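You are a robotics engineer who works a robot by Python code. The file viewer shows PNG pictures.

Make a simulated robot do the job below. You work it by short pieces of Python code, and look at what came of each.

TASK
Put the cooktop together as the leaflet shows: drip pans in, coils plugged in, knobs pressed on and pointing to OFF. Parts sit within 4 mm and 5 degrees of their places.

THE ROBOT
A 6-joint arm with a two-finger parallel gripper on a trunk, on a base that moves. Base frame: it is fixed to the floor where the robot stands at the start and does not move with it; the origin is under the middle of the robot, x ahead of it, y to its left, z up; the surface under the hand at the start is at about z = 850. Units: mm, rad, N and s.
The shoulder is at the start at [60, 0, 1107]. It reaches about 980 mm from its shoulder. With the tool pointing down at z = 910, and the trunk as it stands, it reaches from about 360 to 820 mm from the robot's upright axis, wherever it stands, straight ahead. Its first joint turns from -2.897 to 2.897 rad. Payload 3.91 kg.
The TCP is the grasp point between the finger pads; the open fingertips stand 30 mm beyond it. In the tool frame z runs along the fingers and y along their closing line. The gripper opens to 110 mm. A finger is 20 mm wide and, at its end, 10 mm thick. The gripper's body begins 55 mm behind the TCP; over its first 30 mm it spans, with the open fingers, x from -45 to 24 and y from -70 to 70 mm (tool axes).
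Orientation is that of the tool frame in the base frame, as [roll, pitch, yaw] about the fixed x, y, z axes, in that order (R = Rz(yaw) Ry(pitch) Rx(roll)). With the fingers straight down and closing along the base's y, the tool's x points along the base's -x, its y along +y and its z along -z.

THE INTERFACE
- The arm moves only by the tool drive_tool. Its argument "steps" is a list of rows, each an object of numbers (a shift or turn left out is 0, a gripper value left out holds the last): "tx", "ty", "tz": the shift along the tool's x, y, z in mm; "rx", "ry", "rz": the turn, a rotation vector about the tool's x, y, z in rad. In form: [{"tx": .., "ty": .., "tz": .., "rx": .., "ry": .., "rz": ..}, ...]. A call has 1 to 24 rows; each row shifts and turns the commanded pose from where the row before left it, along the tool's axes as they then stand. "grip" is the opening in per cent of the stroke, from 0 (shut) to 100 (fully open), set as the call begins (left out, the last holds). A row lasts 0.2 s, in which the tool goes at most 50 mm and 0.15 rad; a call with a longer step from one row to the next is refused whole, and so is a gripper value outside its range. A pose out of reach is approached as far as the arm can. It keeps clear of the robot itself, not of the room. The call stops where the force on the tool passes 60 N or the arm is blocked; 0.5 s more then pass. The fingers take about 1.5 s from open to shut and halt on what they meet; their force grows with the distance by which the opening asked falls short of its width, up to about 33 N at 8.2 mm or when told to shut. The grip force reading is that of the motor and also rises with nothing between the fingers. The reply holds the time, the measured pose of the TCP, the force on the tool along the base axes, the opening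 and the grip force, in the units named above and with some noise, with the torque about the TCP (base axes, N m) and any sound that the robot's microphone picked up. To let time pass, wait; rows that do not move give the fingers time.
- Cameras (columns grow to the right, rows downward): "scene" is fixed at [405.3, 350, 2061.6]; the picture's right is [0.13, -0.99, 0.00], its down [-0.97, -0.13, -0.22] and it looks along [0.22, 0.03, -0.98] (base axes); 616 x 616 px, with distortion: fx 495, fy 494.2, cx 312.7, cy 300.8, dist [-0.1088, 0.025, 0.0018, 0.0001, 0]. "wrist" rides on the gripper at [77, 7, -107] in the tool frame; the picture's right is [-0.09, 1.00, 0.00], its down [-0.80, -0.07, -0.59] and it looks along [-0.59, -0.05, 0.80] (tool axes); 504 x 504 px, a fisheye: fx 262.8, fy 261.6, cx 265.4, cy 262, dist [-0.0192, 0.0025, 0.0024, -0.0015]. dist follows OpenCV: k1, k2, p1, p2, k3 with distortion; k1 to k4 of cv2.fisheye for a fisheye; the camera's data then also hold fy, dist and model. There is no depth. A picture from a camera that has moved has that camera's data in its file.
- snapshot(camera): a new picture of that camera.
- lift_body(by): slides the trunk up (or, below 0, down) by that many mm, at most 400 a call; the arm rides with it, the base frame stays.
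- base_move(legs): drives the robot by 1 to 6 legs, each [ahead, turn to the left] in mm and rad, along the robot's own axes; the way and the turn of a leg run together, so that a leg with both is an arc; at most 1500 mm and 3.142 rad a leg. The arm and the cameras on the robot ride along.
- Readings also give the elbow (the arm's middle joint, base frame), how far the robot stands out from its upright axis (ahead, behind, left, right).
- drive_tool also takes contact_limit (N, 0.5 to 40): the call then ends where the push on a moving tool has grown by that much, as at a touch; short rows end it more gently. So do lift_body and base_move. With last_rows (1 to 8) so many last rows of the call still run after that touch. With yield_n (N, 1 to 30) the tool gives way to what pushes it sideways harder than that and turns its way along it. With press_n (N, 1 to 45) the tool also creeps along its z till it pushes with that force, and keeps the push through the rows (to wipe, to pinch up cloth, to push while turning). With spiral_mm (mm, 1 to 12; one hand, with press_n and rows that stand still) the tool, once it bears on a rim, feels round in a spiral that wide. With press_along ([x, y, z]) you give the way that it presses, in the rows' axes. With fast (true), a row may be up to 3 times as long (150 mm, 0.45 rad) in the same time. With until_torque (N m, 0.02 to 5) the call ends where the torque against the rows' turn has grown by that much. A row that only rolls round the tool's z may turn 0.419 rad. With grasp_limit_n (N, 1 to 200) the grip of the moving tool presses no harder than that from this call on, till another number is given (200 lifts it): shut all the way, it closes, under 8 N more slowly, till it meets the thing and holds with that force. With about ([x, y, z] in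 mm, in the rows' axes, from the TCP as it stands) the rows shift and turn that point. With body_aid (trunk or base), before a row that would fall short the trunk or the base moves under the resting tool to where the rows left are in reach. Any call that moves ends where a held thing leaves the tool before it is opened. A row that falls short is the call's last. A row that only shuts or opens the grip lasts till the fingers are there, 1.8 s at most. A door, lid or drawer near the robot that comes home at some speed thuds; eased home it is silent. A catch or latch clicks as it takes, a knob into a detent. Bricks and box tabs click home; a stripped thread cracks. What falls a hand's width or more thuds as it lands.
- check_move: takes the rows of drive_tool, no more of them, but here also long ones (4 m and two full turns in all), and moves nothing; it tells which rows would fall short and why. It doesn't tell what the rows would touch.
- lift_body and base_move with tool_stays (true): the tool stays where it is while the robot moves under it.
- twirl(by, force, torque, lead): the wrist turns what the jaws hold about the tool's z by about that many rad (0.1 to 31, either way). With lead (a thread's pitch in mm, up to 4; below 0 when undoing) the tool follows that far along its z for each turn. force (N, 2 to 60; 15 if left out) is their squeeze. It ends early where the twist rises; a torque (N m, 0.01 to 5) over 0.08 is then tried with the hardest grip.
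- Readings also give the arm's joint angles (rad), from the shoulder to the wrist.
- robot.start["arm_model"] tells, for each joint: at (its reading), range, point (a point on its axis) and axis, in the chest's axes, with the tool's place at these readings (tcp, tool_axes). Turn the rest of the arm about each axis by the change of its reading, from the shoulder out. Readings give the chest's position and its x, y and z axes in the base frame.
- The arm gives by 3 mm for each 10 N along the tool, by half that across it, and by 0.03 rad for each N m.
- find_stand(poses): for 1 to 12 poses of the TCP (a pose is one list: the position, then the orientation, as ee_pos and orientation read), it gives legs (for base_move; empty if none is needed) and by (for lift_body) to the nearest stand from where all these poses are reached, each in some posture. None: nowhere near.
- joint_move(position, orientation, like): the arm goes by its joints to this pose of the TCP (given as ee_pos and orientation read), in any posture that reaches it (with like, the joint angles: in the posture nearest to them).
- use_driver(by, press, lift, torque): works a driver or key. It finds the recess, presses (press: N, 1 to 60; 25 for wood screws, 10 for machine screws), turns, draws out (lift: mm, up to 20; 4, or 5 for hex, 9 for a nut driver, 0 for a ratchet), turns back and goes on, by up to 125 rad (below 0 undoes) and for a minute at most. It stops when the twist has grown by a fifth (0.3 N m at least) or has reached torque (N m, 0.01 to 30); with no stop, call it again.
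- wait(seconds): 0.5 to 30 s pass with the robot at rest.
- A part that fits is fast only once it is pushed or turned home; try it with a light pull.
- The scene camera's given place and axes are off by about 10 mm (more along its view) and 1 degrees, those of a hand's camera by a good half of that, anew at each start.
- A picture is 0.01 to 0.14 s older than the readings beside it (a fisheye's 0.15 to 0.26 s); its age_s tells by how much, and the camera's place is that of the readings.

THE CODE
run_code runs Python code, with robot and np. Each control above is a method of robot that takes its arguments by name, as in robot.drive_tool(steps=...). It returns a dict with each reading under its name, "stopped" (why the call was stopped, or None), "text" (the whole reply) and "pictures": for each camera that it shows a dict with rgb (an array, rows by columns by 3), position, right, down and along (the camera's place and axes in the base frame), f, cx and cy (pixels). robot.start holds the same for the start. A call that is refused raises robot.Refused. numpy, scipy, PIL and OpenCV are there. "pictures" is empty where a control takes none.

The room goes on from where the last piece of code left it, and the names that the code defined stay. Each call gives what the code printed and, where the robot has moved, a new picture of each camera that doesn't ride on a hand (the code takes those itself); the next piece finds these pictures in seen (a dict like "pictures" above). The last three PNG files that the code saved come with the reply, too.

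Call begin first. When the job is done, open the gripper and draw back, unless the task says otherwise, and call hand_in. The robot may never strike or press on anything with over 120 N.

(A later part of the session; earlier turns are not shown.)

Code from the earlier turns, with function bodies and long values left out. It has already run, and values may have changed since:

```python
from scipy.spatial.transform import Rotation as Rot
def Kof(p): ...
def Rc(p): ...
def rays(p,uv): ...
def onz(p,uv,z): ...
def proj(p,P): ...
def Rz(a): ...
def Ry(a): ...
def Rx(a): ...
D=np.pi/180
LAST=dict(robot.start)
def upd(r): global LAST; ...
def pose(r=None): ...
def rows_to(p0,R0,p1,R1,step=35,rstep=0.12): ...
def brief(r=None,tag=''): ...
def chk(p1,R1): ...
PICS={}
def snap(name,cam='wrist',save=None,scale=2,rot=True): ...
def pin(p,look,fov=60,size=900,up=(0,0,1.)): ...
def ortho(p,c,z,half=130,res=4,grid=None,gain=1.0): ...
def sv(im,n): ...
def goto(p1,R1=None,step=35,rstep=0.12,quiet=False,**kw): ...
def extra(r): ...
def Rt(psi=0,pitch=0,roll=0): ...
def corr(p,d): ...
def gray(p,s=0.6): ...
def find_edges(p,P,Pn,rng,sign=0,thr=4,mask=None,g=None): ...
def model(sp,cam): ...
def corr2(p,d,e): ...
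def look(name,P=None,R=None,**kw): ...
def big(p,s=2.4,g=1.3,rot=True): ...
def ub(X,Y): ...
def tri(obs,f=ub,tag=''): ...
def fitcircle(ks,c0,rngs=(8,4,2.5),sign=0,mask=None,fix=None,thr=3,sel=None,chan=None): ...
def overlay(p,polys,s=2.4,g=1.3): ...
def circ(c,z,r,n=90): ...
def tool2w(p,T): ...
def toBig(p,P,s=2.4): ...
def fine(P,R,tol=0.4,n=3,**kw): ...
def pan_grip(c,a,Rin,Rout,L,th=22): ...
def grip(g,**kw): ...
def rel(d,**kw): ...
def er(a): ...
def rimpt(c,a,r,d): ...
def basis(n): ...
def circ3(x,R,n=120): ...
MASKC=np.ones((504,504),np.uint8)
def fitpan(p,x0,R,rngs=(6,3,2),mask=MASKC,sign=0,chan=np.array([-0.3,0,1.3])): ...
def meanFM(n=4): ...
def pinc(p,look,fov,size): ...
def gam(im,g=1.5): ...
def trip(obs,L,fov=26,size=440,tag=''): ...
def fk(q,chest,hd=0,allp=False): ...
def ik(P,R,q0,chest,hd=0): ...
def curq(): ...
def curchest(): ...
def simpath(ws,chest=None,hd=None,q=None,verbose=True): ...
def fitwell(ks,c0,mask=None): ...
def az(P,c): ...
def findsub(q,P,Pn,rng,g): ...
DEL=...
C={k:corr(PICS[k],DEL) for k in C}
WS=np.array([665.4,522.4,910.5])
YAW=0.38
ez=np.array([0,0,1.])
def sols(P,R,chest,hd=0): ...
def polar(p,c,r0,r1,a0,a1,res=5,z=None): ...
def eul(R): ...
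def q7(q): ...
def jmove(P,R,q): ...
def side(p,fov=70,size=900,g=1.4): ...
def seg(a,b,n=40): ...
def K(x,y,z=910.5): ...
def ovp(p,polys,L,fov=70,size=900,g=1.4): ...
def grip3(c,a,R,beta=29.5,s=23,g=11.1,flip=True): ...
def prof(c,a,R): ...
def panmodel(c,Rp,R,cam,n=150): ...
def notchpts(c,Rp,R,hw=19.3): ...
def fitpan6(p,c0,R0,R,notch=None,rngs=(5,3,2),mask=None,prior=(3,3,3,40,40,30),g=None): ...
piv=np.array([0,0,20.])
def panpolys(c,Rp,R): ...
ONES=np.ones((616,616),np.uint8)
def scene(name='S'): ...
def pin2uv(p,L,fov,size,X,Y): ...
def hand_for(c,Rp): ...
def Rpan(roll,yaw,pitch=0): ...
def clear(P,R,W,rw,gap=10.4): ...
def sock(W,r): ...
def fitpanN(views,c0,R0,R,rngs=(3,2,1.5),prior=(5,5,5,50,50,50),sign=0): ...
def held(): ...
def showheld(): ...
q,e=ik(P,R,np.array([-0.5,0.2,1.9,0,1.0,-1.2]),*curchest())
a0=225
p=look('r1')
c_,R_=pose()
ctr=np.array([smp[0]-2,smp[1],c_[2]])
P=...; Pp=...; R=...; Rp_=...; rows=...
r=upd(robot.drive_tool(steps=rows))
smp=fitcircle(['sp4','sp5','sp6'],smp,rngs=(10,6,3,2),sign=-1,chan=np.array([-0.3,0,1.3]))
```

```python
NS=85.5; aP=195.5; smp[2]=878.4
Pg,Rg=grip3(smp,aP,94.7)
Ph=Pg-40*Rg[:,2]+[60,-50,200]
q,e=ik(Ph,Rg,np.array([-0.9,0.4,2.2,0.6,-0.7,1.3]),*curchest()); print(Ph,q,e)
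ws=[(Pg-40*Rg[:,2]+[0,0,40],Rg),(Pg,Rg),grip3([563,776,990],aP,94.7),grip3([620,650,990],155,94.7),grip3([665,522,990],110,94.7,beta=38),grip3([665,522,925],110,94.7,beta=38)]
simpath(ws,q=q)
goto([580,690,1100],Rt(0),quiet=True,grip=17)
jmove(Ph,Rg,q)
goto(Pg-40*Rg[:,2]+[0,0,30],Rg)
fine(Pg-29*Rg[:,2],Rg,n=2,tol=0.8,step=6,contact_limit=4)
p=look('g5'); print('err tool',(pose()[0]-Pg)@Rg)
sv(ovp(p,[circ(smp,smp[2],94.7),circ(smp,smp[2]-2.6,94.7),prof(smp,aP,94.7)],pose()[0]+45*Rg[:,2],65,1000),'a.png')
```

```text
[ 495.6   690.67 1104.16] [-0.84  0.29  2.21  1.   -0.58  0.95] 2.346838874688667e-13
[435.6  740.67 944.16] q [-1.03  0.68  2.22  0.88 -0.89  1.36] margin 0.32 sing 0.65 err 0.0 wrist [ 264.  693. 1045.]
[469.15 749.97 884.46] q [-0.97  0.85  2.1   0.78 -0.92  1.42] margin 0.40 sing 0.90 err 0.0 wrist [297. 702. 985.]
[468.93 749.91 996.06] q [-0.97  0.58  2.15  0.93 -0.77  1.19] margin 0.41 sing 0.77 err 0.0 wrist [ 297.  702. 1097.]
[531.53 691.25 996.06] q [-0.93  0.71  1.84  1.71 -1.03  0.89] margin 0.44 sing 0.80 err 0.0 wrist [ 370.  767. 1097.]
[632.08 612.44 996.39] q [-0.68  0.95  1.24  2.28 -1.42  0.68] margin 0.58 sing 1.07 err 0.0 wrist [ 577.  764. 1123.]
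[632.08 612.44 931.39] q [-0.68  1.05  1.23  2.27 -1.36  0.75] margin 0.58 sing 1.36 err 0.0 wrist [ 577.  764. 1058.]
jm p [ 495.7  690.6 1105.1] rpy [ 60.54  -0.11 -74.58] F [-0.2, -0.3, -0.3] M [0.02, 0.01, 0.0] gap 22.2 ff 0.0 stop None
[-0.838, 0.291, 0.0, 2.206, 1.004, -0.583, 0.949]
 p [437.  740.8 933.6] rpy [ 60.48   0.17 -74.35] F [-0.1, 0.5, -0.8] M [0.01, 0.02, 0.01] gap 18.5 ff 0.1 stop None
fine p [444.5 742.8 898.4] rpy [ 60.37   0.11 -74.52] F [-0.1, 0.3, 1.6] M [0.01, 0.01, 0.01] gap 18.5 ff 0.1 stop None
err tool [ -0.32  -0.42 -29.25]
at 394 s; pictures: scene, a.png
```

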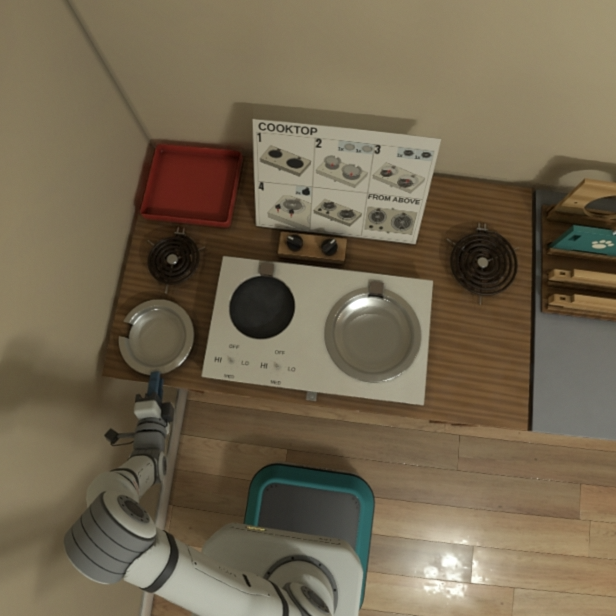

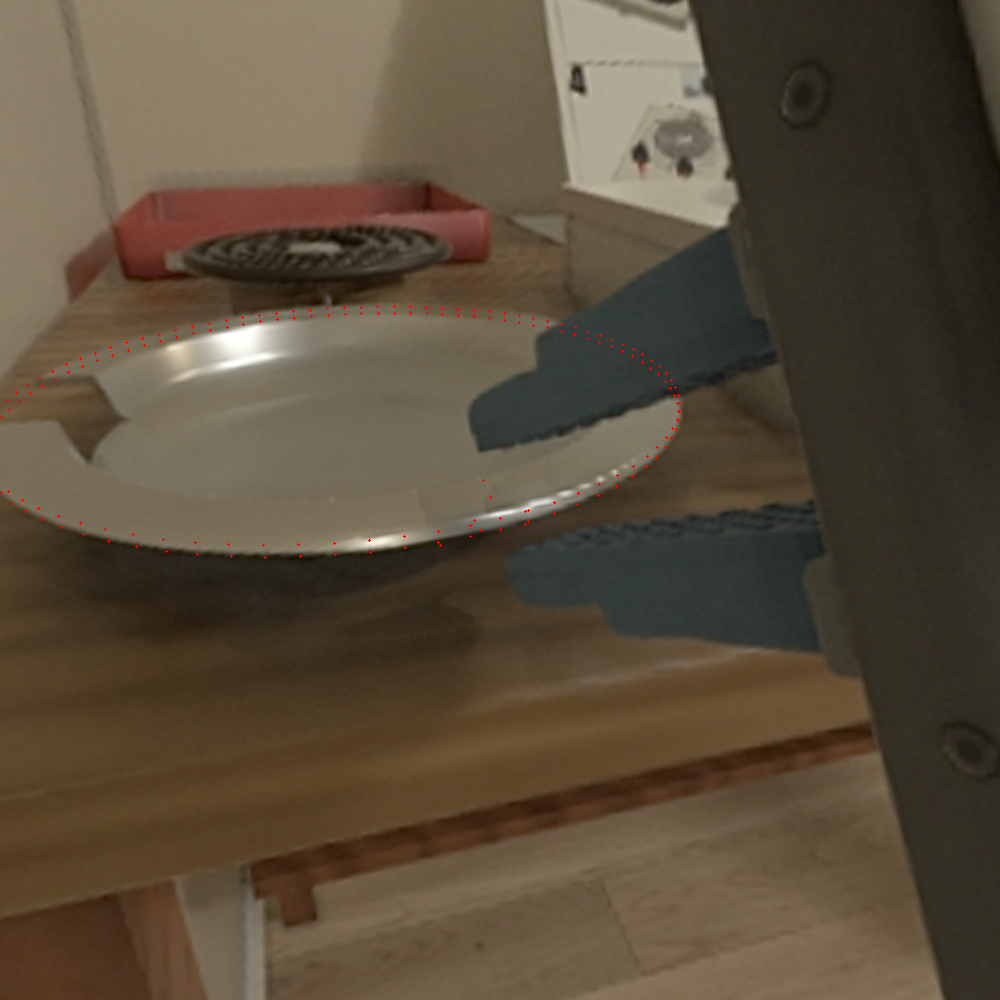

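```python
goto(Pg+0.8*Rg[:,1]+1.5*Rg[:,2],Rg,step=2.5,contact_limit=2.5)
upd(robot.wait(seconds=0.5)); e=(pose()[0]-Pg)@Rg; print('err tool',e)
if abs(e[1]-1)<2.2 and e[2]>-1:
    grip(0,grasp_limit_n=4)
    rel([0,0,4],step=2,quiet=True)
    grip(0,grasp_limit_n=200)
    for i in range(2):
        rel([0,0,7],step=2,quiet=True)
        F,M=meanFM(3); brief(); print(F,M*1000)
p=look('h5'); q=scene(); c_,R_=p['tcp']
c0=Rg.T@(smp[:3]-Pg); R0=Rg.T@Rz(NS*D)
tilt=Rot.from_rotvec([2.5*D*np.sign(np.cross([1,0,0],c0)@(Rg.T@-ez)),0,0]).as_matrix()
c0=tilt@(c0-piv)+piv; R0=tilt@R0; cP,RP=c_+R_@c0,R_@R0
Ln=cP+RP@[86,0,0]
sv(ovp(p,panpolys(cP,RP,94.7),cP+RP@[30,40,0],75,1100),'a.png')
sv(np.hstack([ovp(p,[notchpts(cP,RP,94.7)],Ln,22,660),ortho(q,Ln,Ln[2],33,10,10,1.2)]),'b.png'); print(Ln)
```

```text
p [470.7 751.9 883.6] rpy [ 60.65  -0.17 -74.46] F [-0.4, 0.0, -0.1] M [0.01, -0.02, -0.01] gap 18.5 ff 0.1 stop None
err tool [1.35 0.32 2.1 ]
  >> mean force: [0.09, 0.02, 0.12]
grip p [471.  752.  883.6] rpy [ 60.54  -0.4  -74.35] F [-0.2, -0.5, 0.3] M [-0.01, 0.06, -0.02] gap 13.0 ff 4.5 stop None
  >> mean force: [-0.01, 0.35, -0.87]
grip p [471.1 751.8 887.6] rpy [ 60.6   -0.4  -74.52] F [-0.1, 0.7, -1.1] M [-0.03, 0.07, 0.03] gap 12.0 ff 32.1 stop None
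 p [471.1 752.1 894.9] rpy [ 60.6   -0.4  -74.52] F [0.0, -0.1, -0.5] M [0.02, 0.1, 0.01] gap 12.0 ff 31.9 stop None
[ 0.05 -0.04 -1.15] [  0. 110.   0.]
 p [471.1 749.9 902.5] rpy [ 60.6   -0.4  -74.29] F [0.4, -0.7, -1.5] M [-0.02, 0.07, 0.01] gap 12.0 ff 32.9 stop None
[-0.18  0.   -0.72] [-10.    90.     3.33]
[571.6  862.04 891.4 ]
at 407 s; pictures: scene, a.png, b.png
```

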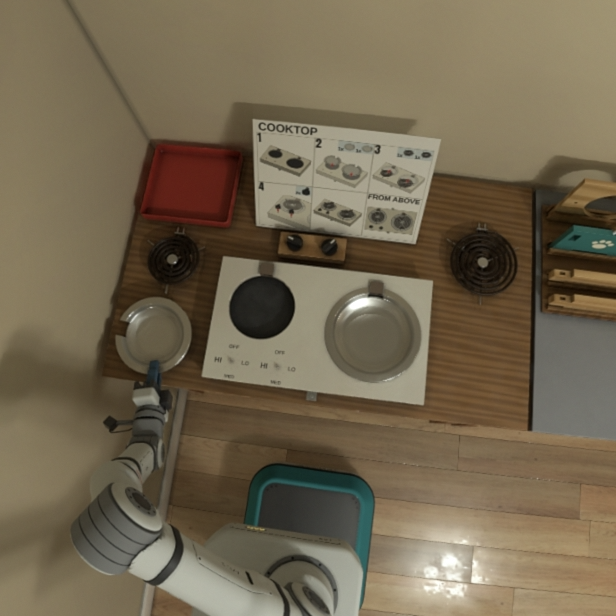

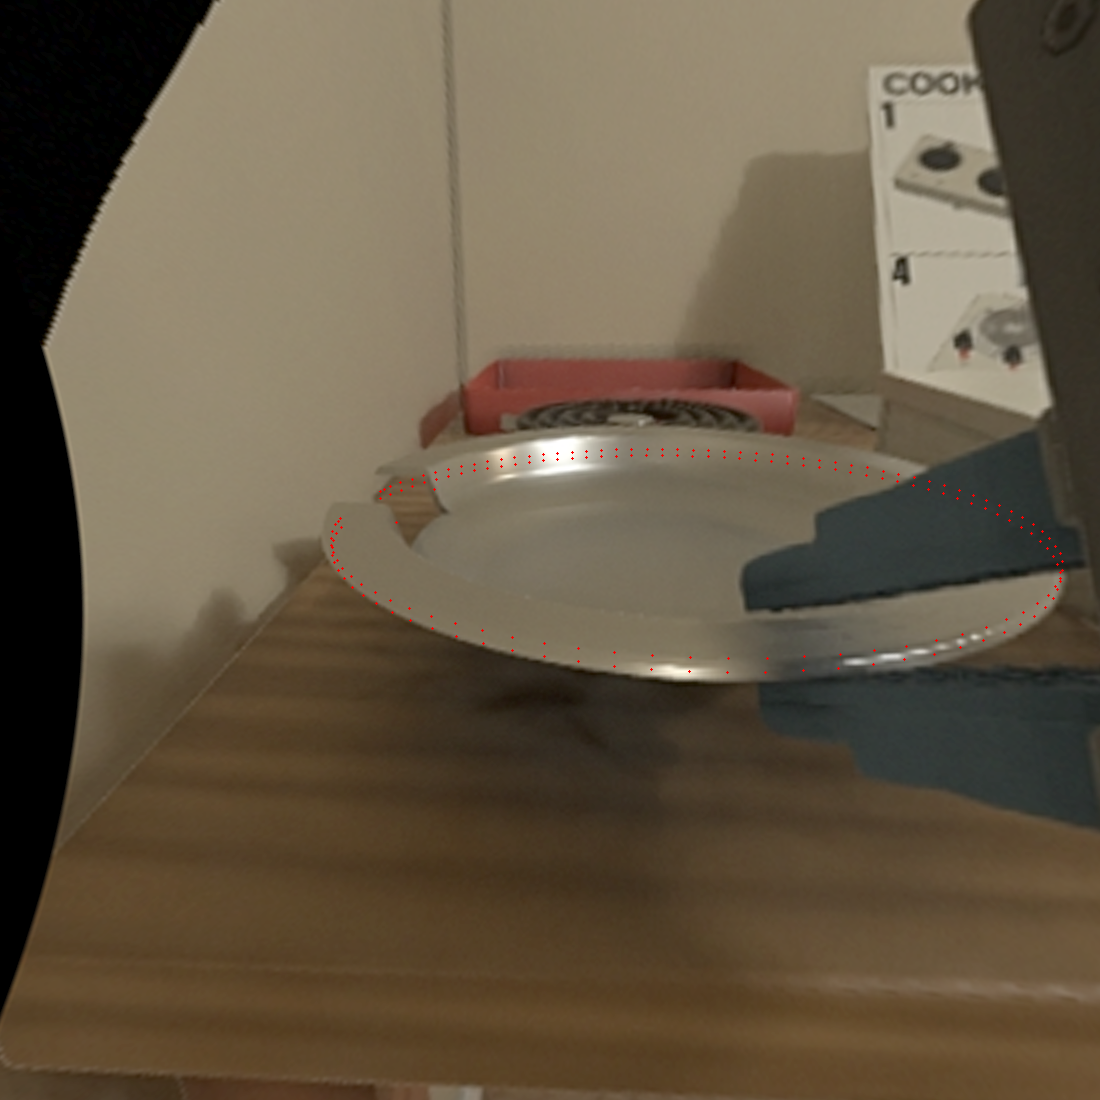

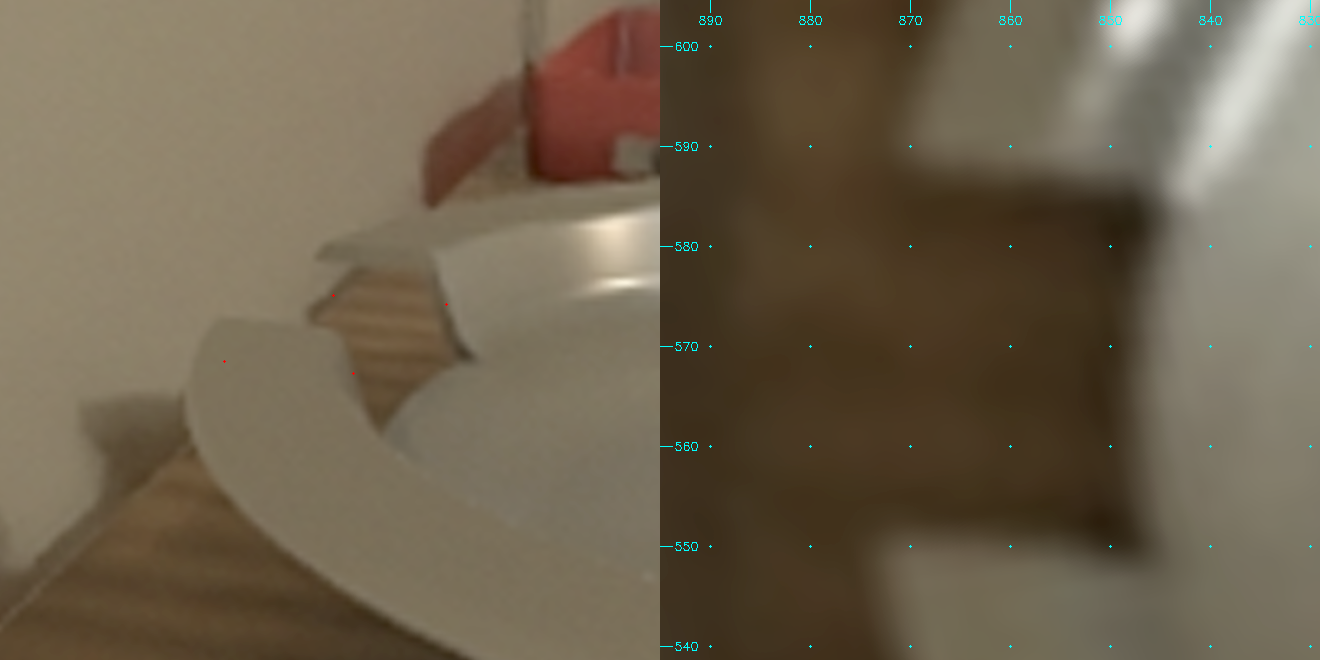

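```python
nw={i:pin2uv(p,Ln,22,660,*xy) for i,xy in {0:(216,320),1:(338,329),2:(324,245),3:(437,251)}.items()}
ns={0:proj(q,[(551.5,874.5,Ln[2])])[0],2:proj(q,[(588.3,871.5,Ln[2])])[0]}
cP,RP=fitpanN([(p,MASKC,nw,1),(q,ONES,ns,1)],np.array([563.5,776.5,897]),Rz(86*D),94.7,rngs=(4,2.5,1.5))
HC=R_.T@(cP-c_); HR=R_.T@RP; print(HC)
sv(ovp(p,panpolys(cP,RP,94.7),cP+RP@[30,40,0],75,1100),'a.png')
def Rtilt(t,yaw,arel):
    "pan frame: notch at yaw, side at yaw+arel raised by t degrees"
    return Rot.from_rotvec(t*D*np.cross(er(yaw+arel),ez)).as_matrix()@Rz(yaw*D)
g0=HR.T@(np.array([0,0,20.])-HC); AREL=np.arctan2(g0[1],g0[0])/D; print('grip azimuth',AREL)
for t in (6,6.5,7,7.5,8):
    c=WS+[0,0,2.6+94.7*np.sin(t*D)]+0.7*er(AREL)
    print(t,c,clear(*hand_for(c,Rtilt(t,YAW,AREL)),WS,81,12))
ws=[hand_for([563,770,995],Rtilt(2,86,AREL)),hand_for([620,650,995],Rtilt(4,45,AREL)),hand_for([665,523,995],Rtilt(6,YAW,AREL)),hand_for([665.2,523,960],Rtilt(7,YAW,AREL))]
simpath(ws)
```

```text
pan c [562.12 776.73 898.35] rpy [-0.98 -0.21 85.85] n [93, 144] med 0.24
[ 1.21 42.89 84.74]
grip azimuth 110.77838140183155
6 [665.15 523.05 923.  ] [-3.08 11.38 14.05]
6.5 [665.15 523.05 923.82] [-1.56 13.12 16.38]
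7 [665.15 523.05 924.64] [-0.04 14.87 18.7 ]
7.5 [665.15 523.05 925.46] [ 1.34 16.61 21.02]
8 [665.15 523.05 926.28] [ 2.86 18.35 23.34]
[ 472.39  743.01 1004.19] q [-0.95  0.54  2.15  0.97 -0.69  1.13] margin 0.41 sing 0.69 err 0.0 wrist [ 306.  696. 1114.]
[ 534.26  688.92 1007.48] q [-0.91  0.67  1.83  1.8  -0.97  0.78] margin 0.45 sing 0.72 err 0.0 wrist [ 381.  761. 1123.]
[ 631.49  610.47 1010.76] q [-0.68  0.94  1.24  2.27 -1.44  0.66] margin 0.56 sing 1.03 err 0.0 wrist [ 575.  766. 1132.]
[631.79 610.2  977.39] q [-0.68  0.98  1.25  2.27 -1.4   0.7 ] margin 0.59 sing 1.40 err 0.0 wrist [ 576.  763. 1102.]
at 407 s; pictures: a.png
```

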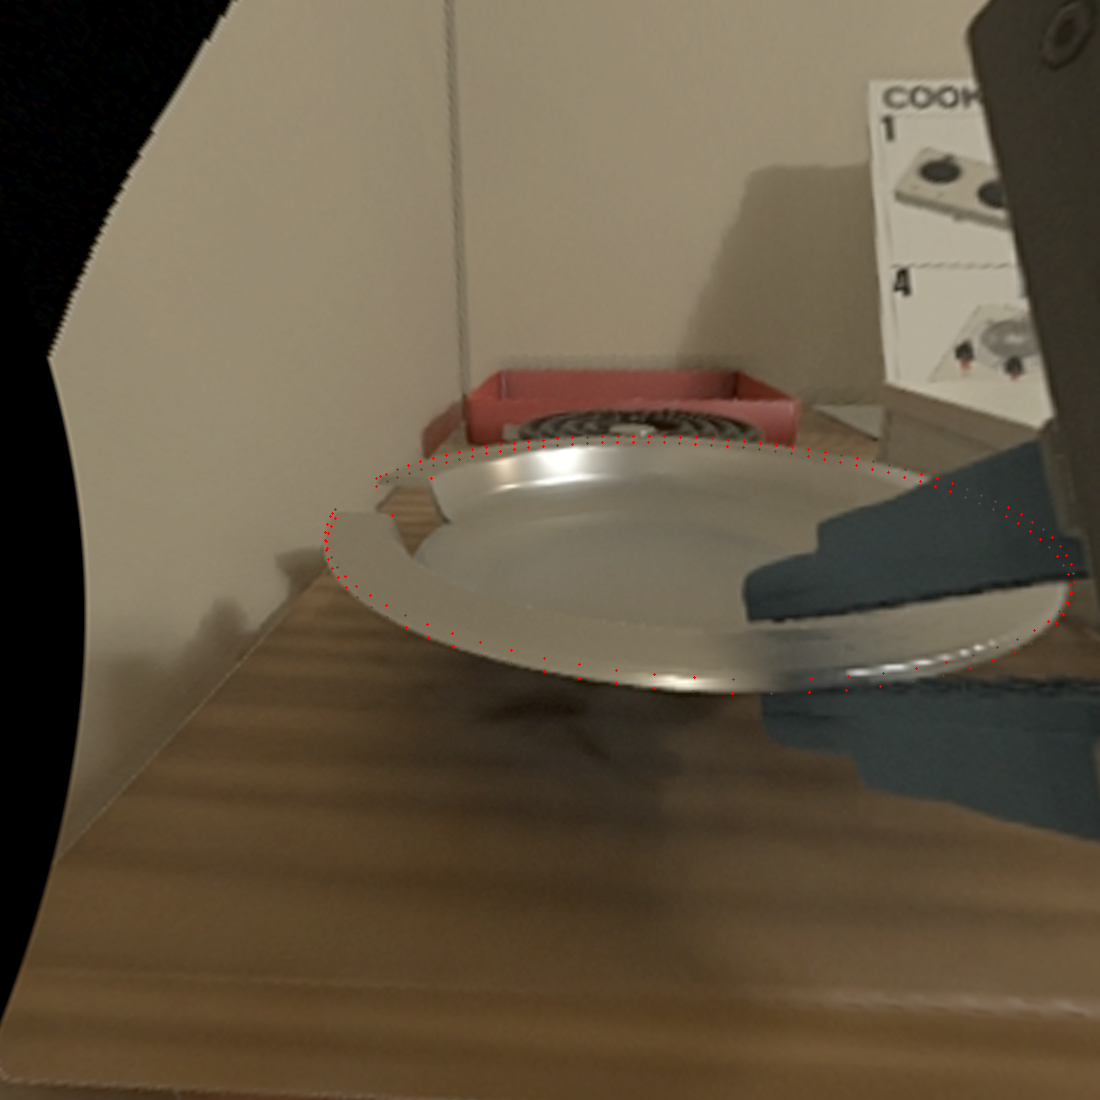

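```python
ws[-1]=hand_for([665.2,523,960],Rtilt(7.8,YAW,AREL))
for P,R in ws:
    r=goto(P,R,step=14,rstep=0.05)
    if r['stopped'] or LAST['finger_gap']<9 or np.linalg.norm(pose()[0]-P)>6: break
p=look('pl6'); q=scene(); c_,R_=p['tcp']; cP,RP=held(); showheld()
Ln=cP+RP@[86,0,0]
sv(ovp(p,panpolys(cP,RP,94.7)+[sock(WS,81),circ(WS,910.5,81)],cP+RP@[30,40,0],75,1100),'a.png')
sv(np.hstack([ovp(p,[notchpts(cP,RP,94.7)],Ln,22,660),ortho(q,cP,cP[2],110,3,20,1.2)]),'b.png'); print(Ln)
```

```text
p [ 471.2  743.6 1003.3] rpy [ 57.56  -0.11 -74.35] F [0.0, 0.5, -1.2] M [-0.02, 0.11, 0.01] gap 12.0 ff 32.0 stop None
 p [ 534.9  687.5 1007.9] rpy [  56.01    0.06 -115.37] F [-0.6, -1.1, -0.7] M [0.07, 0.05, 0.0] gap 12.0 ff 32.9 stop None
 p [ 630.8  612.3 1011.2] rpy [  53.61   -0.8  -159.43] F [0.3, -0.5, -2.2] M [0.08, 0.02, 0.0] gap 12.0 ff 31.4 stop None
 p [632.5 609.3 978.4] rpy [  52.     -0.57 -159.77] F [0.4, 0.0, -1.3] M [0.1, 0.06, -0.01] gap 12.0 ff 32.5 stop None
held [665.82 522.26 960.3 ] [6.96 2.78 0.41]
[751.72 522.88 956.13]
at 418 s; pictures: scene, a.png, b.png
```

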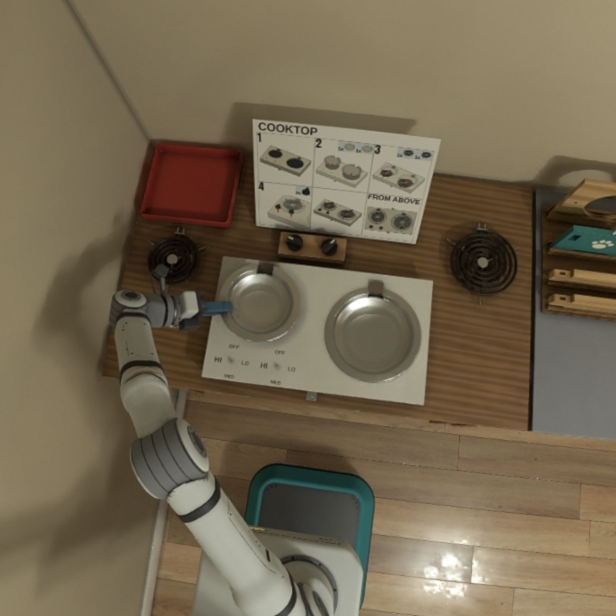

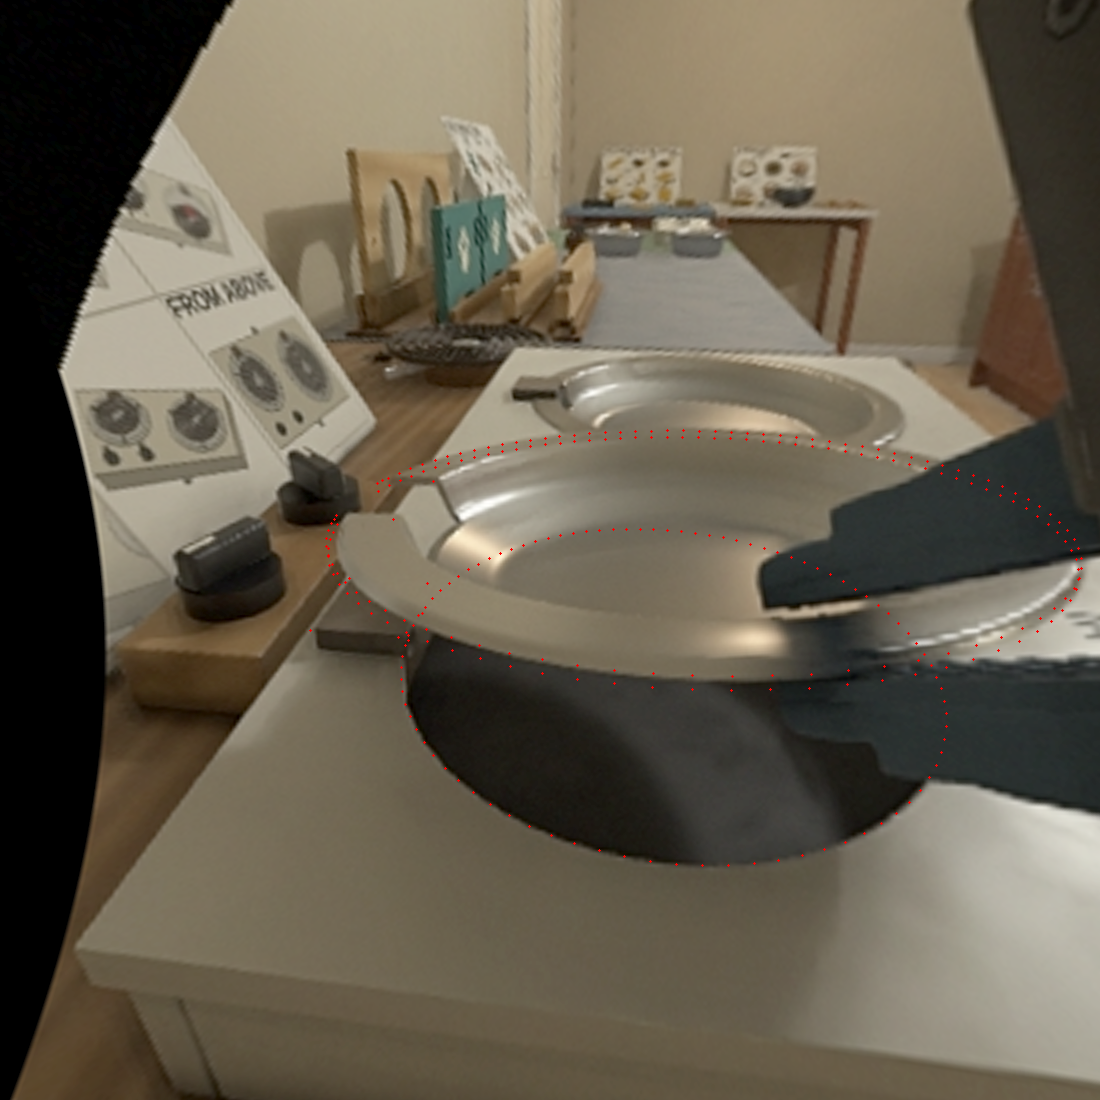

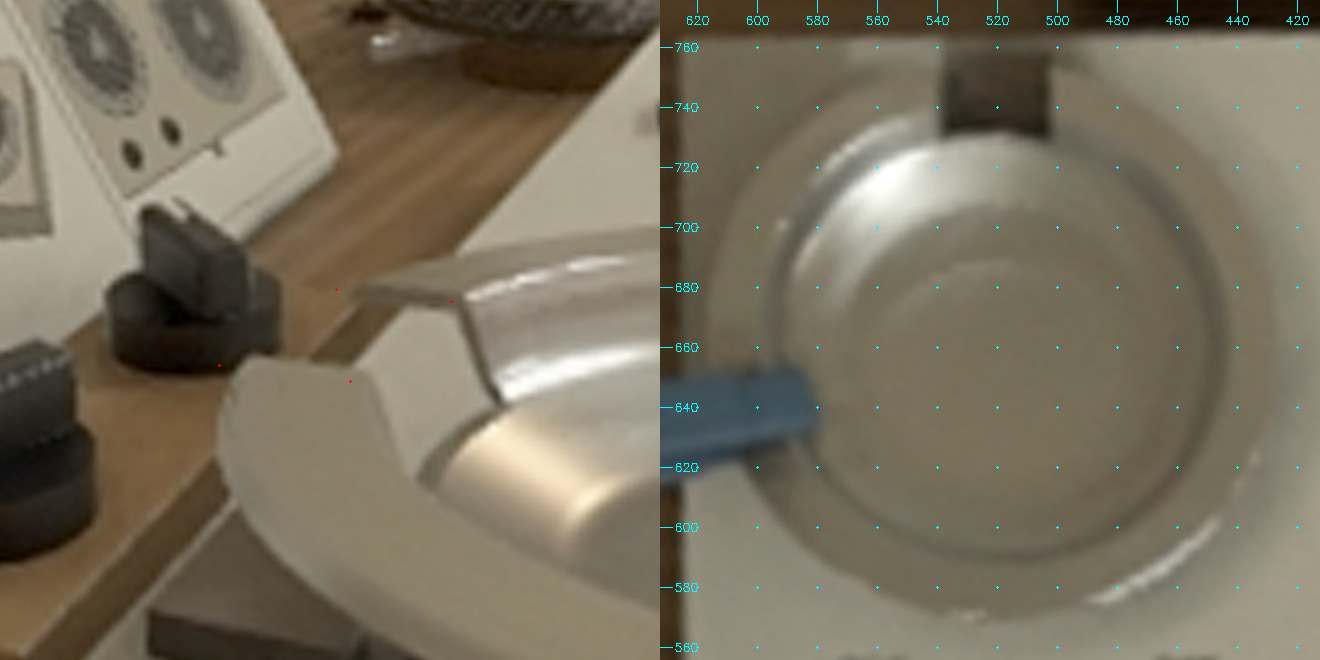

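```python
nw={i:pin2uv(p,Ln,22,660,*xy) for i,xy in {0:(247,355),1:(368,371),2:(354,288),3:(466,297)}.items()}
ns={1:proj(q,[(739,539,960)])[0],3:proj(q,[(739,501.5,960)])[0]}
cP,RP=fitpanN([(p,MASKC,nw,1),(q,ONES,ns,1)],np.array([663.5,521.5,960.5]),RP,94.7)
print(HC,R_.T@(cP-c_), Rot.from_matrix(R_.T@RP@HR.T).as_rotvec()/D)
HC=R_.T@(cP-c_); HR=R_.T@RP
RT=Rtilt(7.9,YAW,AREL)
P,R=hand_for([665.3,522.8,942],RT); fine(P,R,n=2,tol=0.8,step=5,contact_limit=2); showheld()
P,R=hand_for([665.3,522.8,930],RT); goto(P,R,step=2,contact_limit=2); F,M=meanFM(2); print(F,M*1000); showheld(); print(clear(*pose(),WS,81,12))
p=look('pl7'); q=scene(); cP,RP=held()
sv(ovp(p,panpolys(cP,RP,94.7)+[sock(WS,81)],cP+RP@[30,40,0],75,1100),'a.png')
sv(ortho(q,WS,cP[2],110,4,20,1.2),'b.png')
```

```text
pan c [663.81 520.41 960.97] rpy [6.99 3.   0.41] n [83, 121] med 0.25
[ 1.21 42.89 84.74] [-1.32 44.03 85.17] [ 0.1  -0.12 -0.15]
fine p [633.7 611.6 958.5] rpy [  52.29   -0.11 -159.77] F [-0.4, 0.4, -1.1] M [0.1, 0.06, -0.01] gap 12.0 ff 32.0 stop None
held [665.03 522.64 941.24] [6.97 2.56 0.47]
 p [634.1 612.  947.5] rpy [  51.94   -0.69 -159.83] F [-0.1, 0.4, -1.0] M [0.08, 0.03, -0.01] gap 12.0 ff 32.0 stop None
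[ 0.21 -0.02 -1.06] [80. 45. 25.]
held [665.24 523.14 929.89] [7.1  3.22 0.42]
[ 5.28 20.62 25.15]
at 424 s; pictures: scene, a.png, b.png
```

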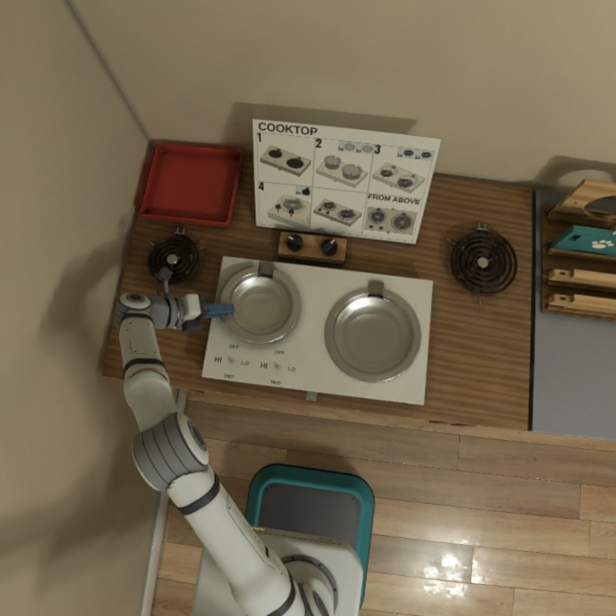

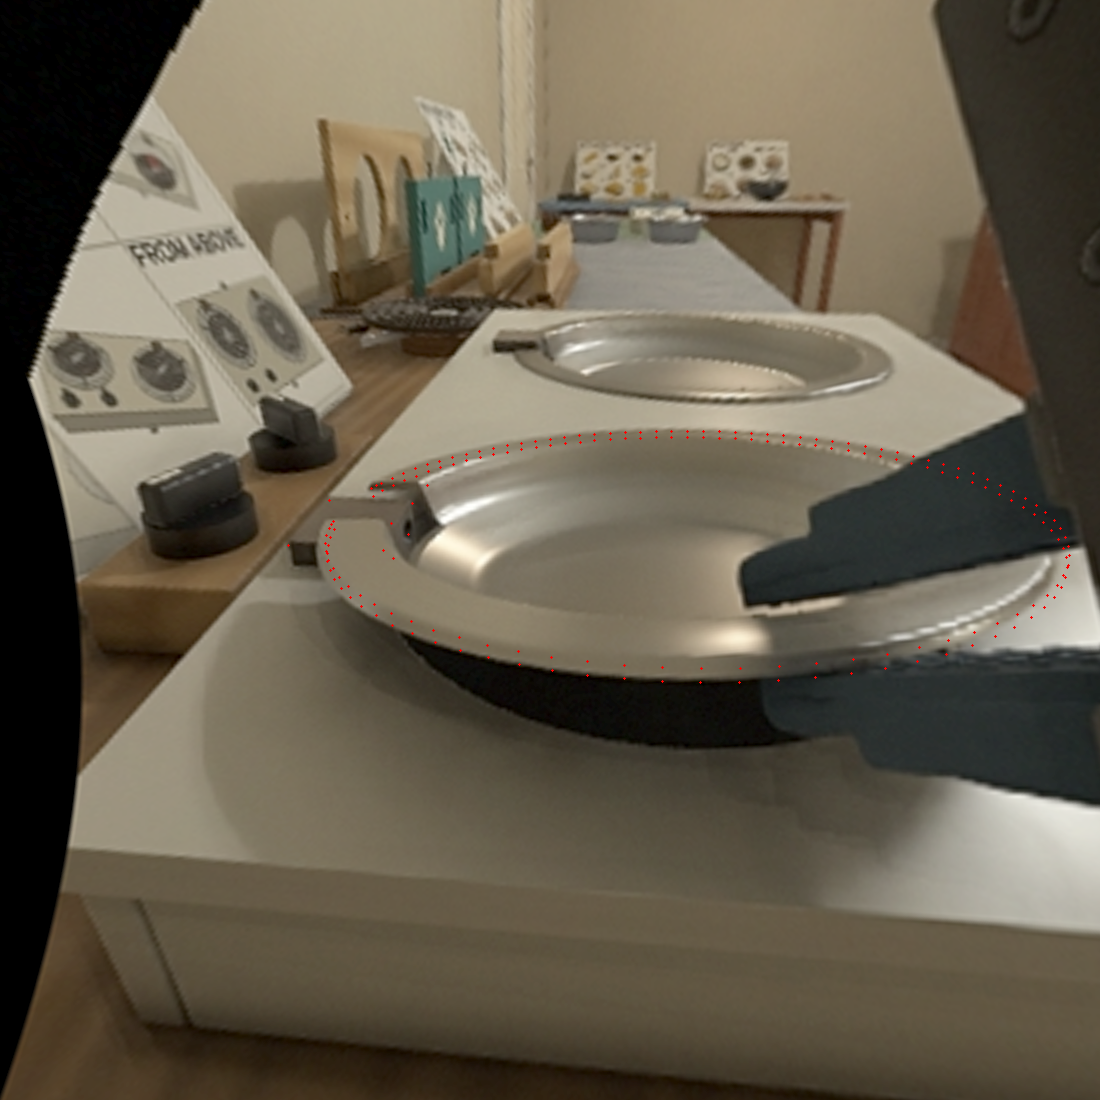

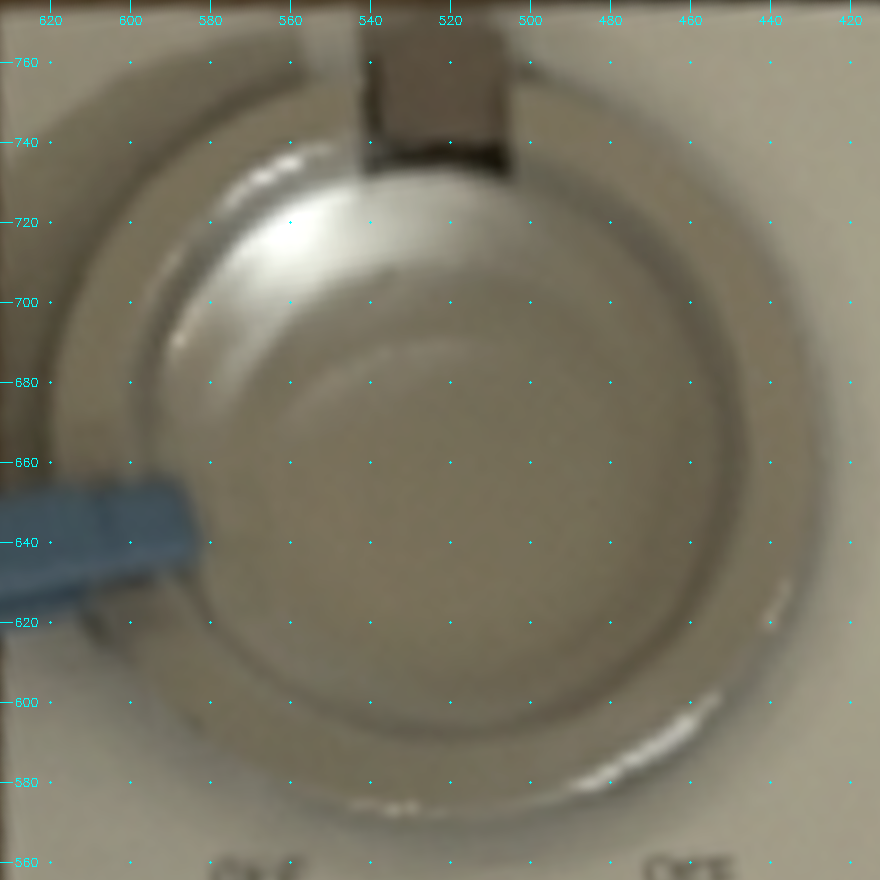

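```python
A=np.array([np.r_[PICS[k]['tcp'][1].T@(PICS[k]['position']-PICS[k]['tcp'][0]),1000*PICS[k]['tcp'][1].T@PICS[k]['along']] for k in C if k in PICS and PICS[k]['model']=='fisheye' and k!='bigwell1'])
print(A.mean(0),A.std(0)); 
for k in ('h2','pl1','pl2','h5','pl6','pl7'): print(k,PICS[k]['tcp'][1].T@(PICS[k]['position']-PICS[k]['tcp'][0]))
r=upd(robot.drive_tool(steps=rows_to(*pose(),pose()[0]+[0,-0.4,-3.2],pose()[1],0.7),contact_limit=1.5)); print(extra(r))
F,M=meanFM(2); print(F,M*1000); showheld(); print(clear(*pose(),WS,81,12))
```

```text
[  77.61    6.67 -106.86 -592.13  -52.47  804.14] [0.99 1.   0.78 1.16 1.46 0.85]
h2 [  79.29    6.12 -107.77]
pl1 [  77.08    6.41 -106.81]
pl2 [  77.57    6.28 -105.81]
h5 [  79.13    6.75 -106.67]
pl6 [  75.94    7.29 -107.04]
pl7 [  78.23    7.93 -106.91]

[-0.07  0.04 -1.02] [115.  15. -15.]
held [664.54 521.44 926.19] [7.1  3.22 0.42]
[ 1.58 16.92 21.45]
at 426 s; pictures: scene
```

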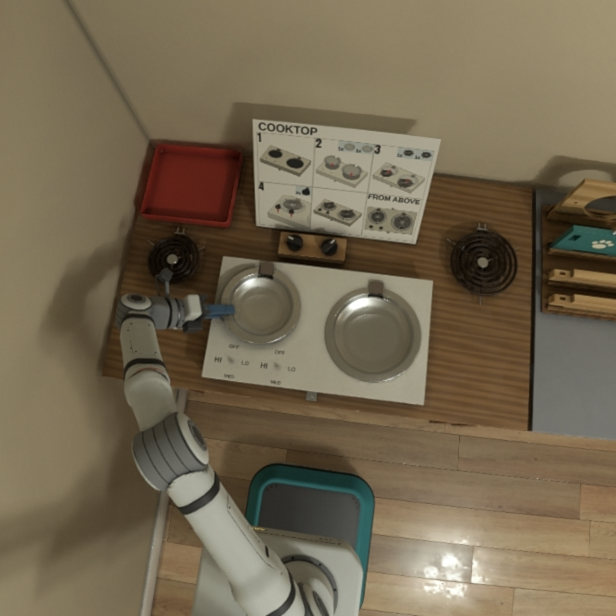

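```python
ks_=[k for k in C if k in PICS and PICS[k]['model']=='fisheye' and k!='bigwell1']
MP=A.mean(0)[:3]
MR=Rot.from_matrix([PICS[k]['tcp'][1].T@Rc(PICS[k]) for k in ks_]).mean().as_matrix()
def campose(p):
    R=Rot.from_matrix(Rc(p)).as_matrix()@MR.T; return np.array(p['position'])-R@MP,R
def look(name,P=None,R=None,**kw):
    if P is not None: goto(P,R,quiet=True,**kw)
    upd(robot.wait(seconds=0.5))
    p=snap(name); p['tcp_read']=p['tcp']; p['tcp']=campose(p); C[name]=corr(p,DEL); return C[name]
def dv(d,step=1.5,**kw):
    c,R=pose(); rows=rows_to(c,R,c+np.array(d,float),R,step)
    while rows:
        r=upd(robot.drive_tool(steps=rows[:24],**kw)); rows=rows[24:]; ex=extra(r)
        if ex: print('  >>',ex)
        if r['stopped']: break
    return r
p=look('x'); print(p['tcp'][0],clear(*p['tcp'],WS,81,12))
r=upd(robot.drive_tool(steps=[dict(ty=1.6),{},{}],grip=15.7)); print(extra(r))
p=look('x'); brief(); g=LAST['finger_gap']; print(p['tcp'][0],clear(*p['tcp'],WS,81,g))
ims=[gam(pin(p,WS+[30,40,10],75,900))[270:620]]
out=-p['tcp'][1][:,2].copy(); out[2]=0; out/=np.linalg.norm(out)
for d,dz in ((6,3.8),(8,-0.5),(22,0)):
    dv(d*out+[0,0,dz],contact_limit=5)
    p=look('x'); print(p['tcp'][0],clear(*p['tcp'],WS,81,g),extra(LAST))
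    ims.append(gam(pin(p,WS+[30,40,10],75,900))[270:620])
sv(np.vstack(ims),'a.png')
q=scene(); sv(ortho(q,WS,913,110,4,20,1.2),'b.png')
```

```text
[634.15 610.71 944.59] [ 2.18 17.55 22.2 ]
mean force: [-0.01, -0.08, -0.64]
 p [634.3 610.3 945.7] rpy [  51.43   -0.52 -159.89] F [0.9, -0.6, 0.8] M [0.0, 0.01, 0.0] gap 17.1 ff 0.1 stop None
[634.65 610.44 944.86] [ 0.37 15.94 23.08]
[632.64 616.11 949.86] [ 5.34 20.93 28.08] mean force: [-0.14, 0.44, -0.62]
[629.69 623.75 949.84] [ 5.32 20.94 28.19] mean force: [-0.46, 1.0, 0.01]
[622.77 644.83 949.56] [ 5.07 20.6  27.64] mean force: [-0.09, 0.03, 0.12]
at 436 s; pictures: scene, a.png, b.png
```

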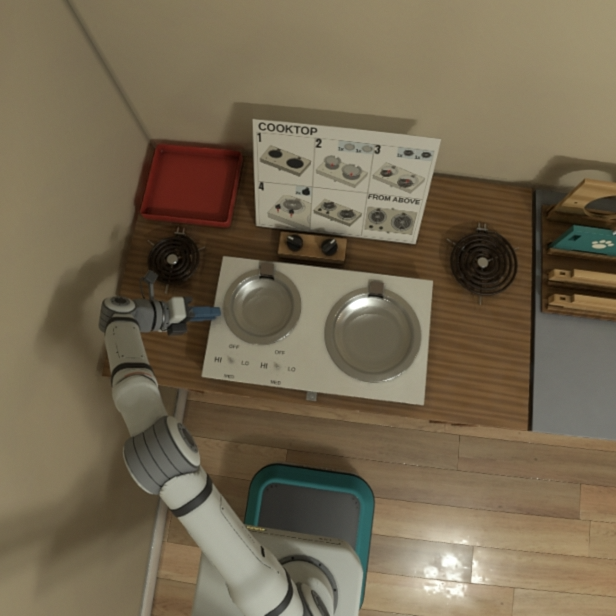

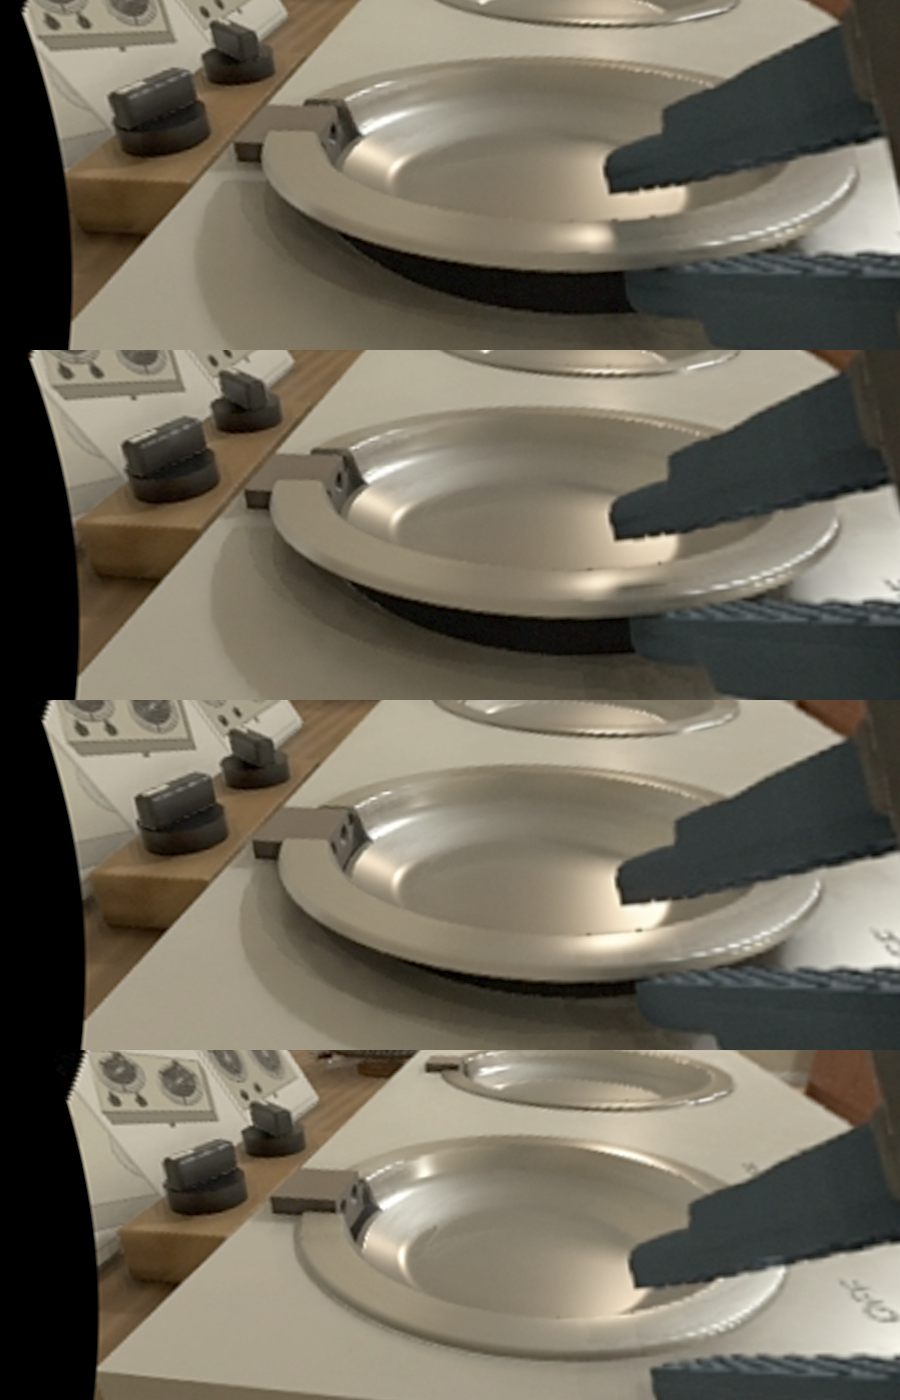

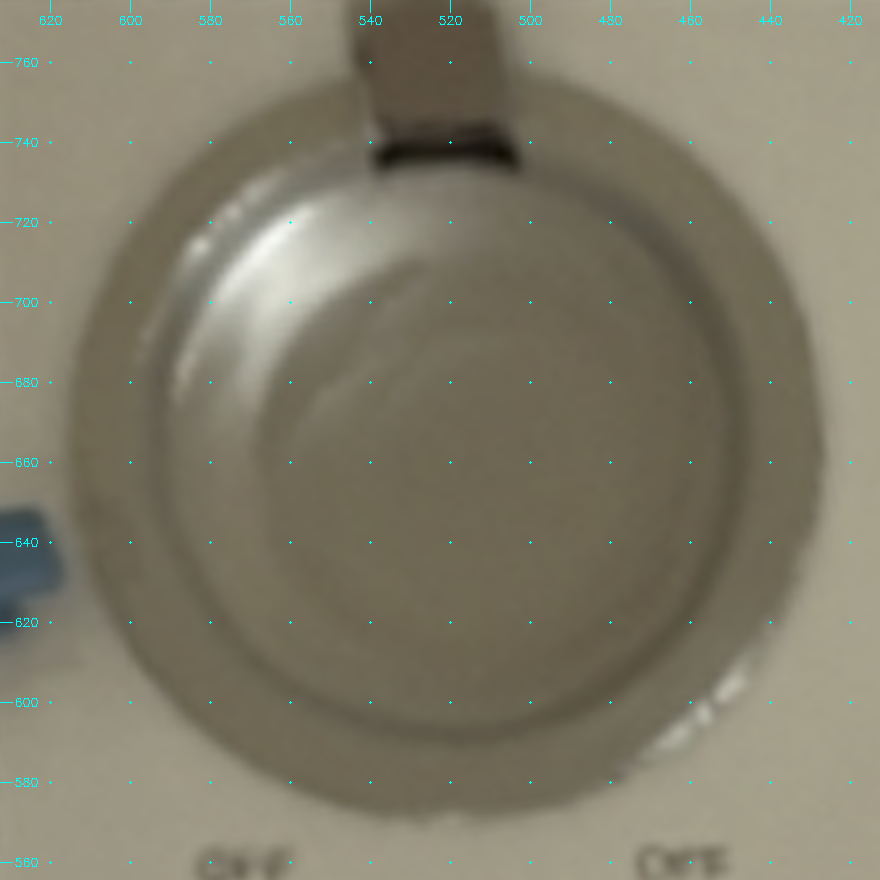

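```python
rel([0,0,180],quiet=True)
P=np.array([560,520,1130.]); R=Rt(60)
q,e=ik(P,R,np.array([-0.3,0.3,1.7,0,1.1,-0.7]),*curchest()); jmove(P,R,q)
goto([520,400,1100],Rt(0),quiet=True,grip=100)
r=upd(robot.base_move(legs=[[110,0]])); print(r['robot x, y, heading'],r['chest position'],extra(r))
CMD=None
def meas():
    upd(robot.wait(seconds=0.5)); p=robot.snapshot(camera='wrist')['pictures']['wrist']; return campose(p)
def sync(gain=1.0,m=None):
    global CMD
    m=m or meas()
    if CMD is None or gain>=1: CMD=(m[0].copy(),m[1].copy()); return
    CMD=(CMD[0]+gain*(m[0]-CMD[0]),CMD[1]@Rot.from_rotvec(gain*Rot.from_matrix(CMD[1].T@m[1]).as_rotvec()).as_matrix())
def mv(P,R=None,step=35,rstep=0.12,**kw):
    global CMD
    R=CMD[1] if R is None else R; P=np.array(P,float)
    rows=rows_to(*CMD,P,R,step,rstep); bad=False
    while rows:
        r=upd(robot.drive_tool(steps=rows[:24],**kw)); rows=rows[24:]; ex=extra(r)
        if ex: print('  >>',ex)
        if r['stopped'] or 'short' in ex: bad=True; break
    if bad: sync()
    else: CMD=(P,R)
    return not bad
def mvr(d,**kw): return mv(CMD[0]+np.array(d,float),**kw)
def see(name,P=None,R=None,gain=0.35,quiet=False,**kw):
    if P is not None: mv(P,R,**kw)
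    p=look(name); c,Rm=p['tcp']
    if not quiet: print(name,'at',c,'err',c-CMD[0],'rot',Rot.from_matrix(Rm@CMD[1].T).as_rotvec()/D,'F',LAST.get('mean force'),'gap',LAST['finger_gap'])
    if gain: sync(gain,(c,Rm))
    return p
sync()
see('v1',[690,522,990],Rt(0),gain=0.5); see('v2',[670,530,990],Rt(90)); see('v3',[660,252,1000],Rt(0)); see('v4',[640,240,1000],Rt(-90))
fitcircle(['v1','v2'],[665.4,522,912,94.7],rngs=(5,3,2),sign=1); fitcircle(['v3','v4'],[632.2,251.7,912,114.7],rngs=(5,3,2),sign=1)
sv(big(C['v1']),'a.png'); sv(big(C['v3']),'b.png')
```

```text
jm p [ 559.6  520.5 1130. ] rpy [ 0.03 -0.11 59.97] F [-1.5, 0.0, 0.2] M [0.02, 0.0, -0.01] gap 16.7 ff 0.1 stop None
[-0.337, 0.391, 0.0, 1.628, 0.002, 1.119, -0.717]
[99.4, 343.5, -0.01] [100.9, 344.3, 1105.8] 
v1 at [691.18 519.75 989.44] err [ 1.18 -2.25 -0.56] rot [0.05 0.07 0.02] F [-0.37, -0.36, -0.24] gap 110.0
v2 at [670.85 529.93 991.02] err [ 0.85 -0.07  1.02] rot [-0.08  0.05 -0.19] F [-0.27, 0.25, 0.25] gap 110.0
v3 at [ 661.32  252.33 1000.88] err [1.32 0.33 0.88] rot [-0.2   0.06  0.2 ] F [0.02, 0.06, 0.29] gap 110.0
v4 at [640.08 240.27 999.06] err [ 0.08  0.27 -0.94] rot [ 0.1  -0.35  0.14] F [-0.55, 0.16, 0.28] gap 110.0
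circle [667.37 519.94 912.3   95.29] n 165 med 0.34
circle [634.43 249.49 908.02 117.41] n 158 med 0.22
at 460 s; pictures: scene, a.png, b.png
```

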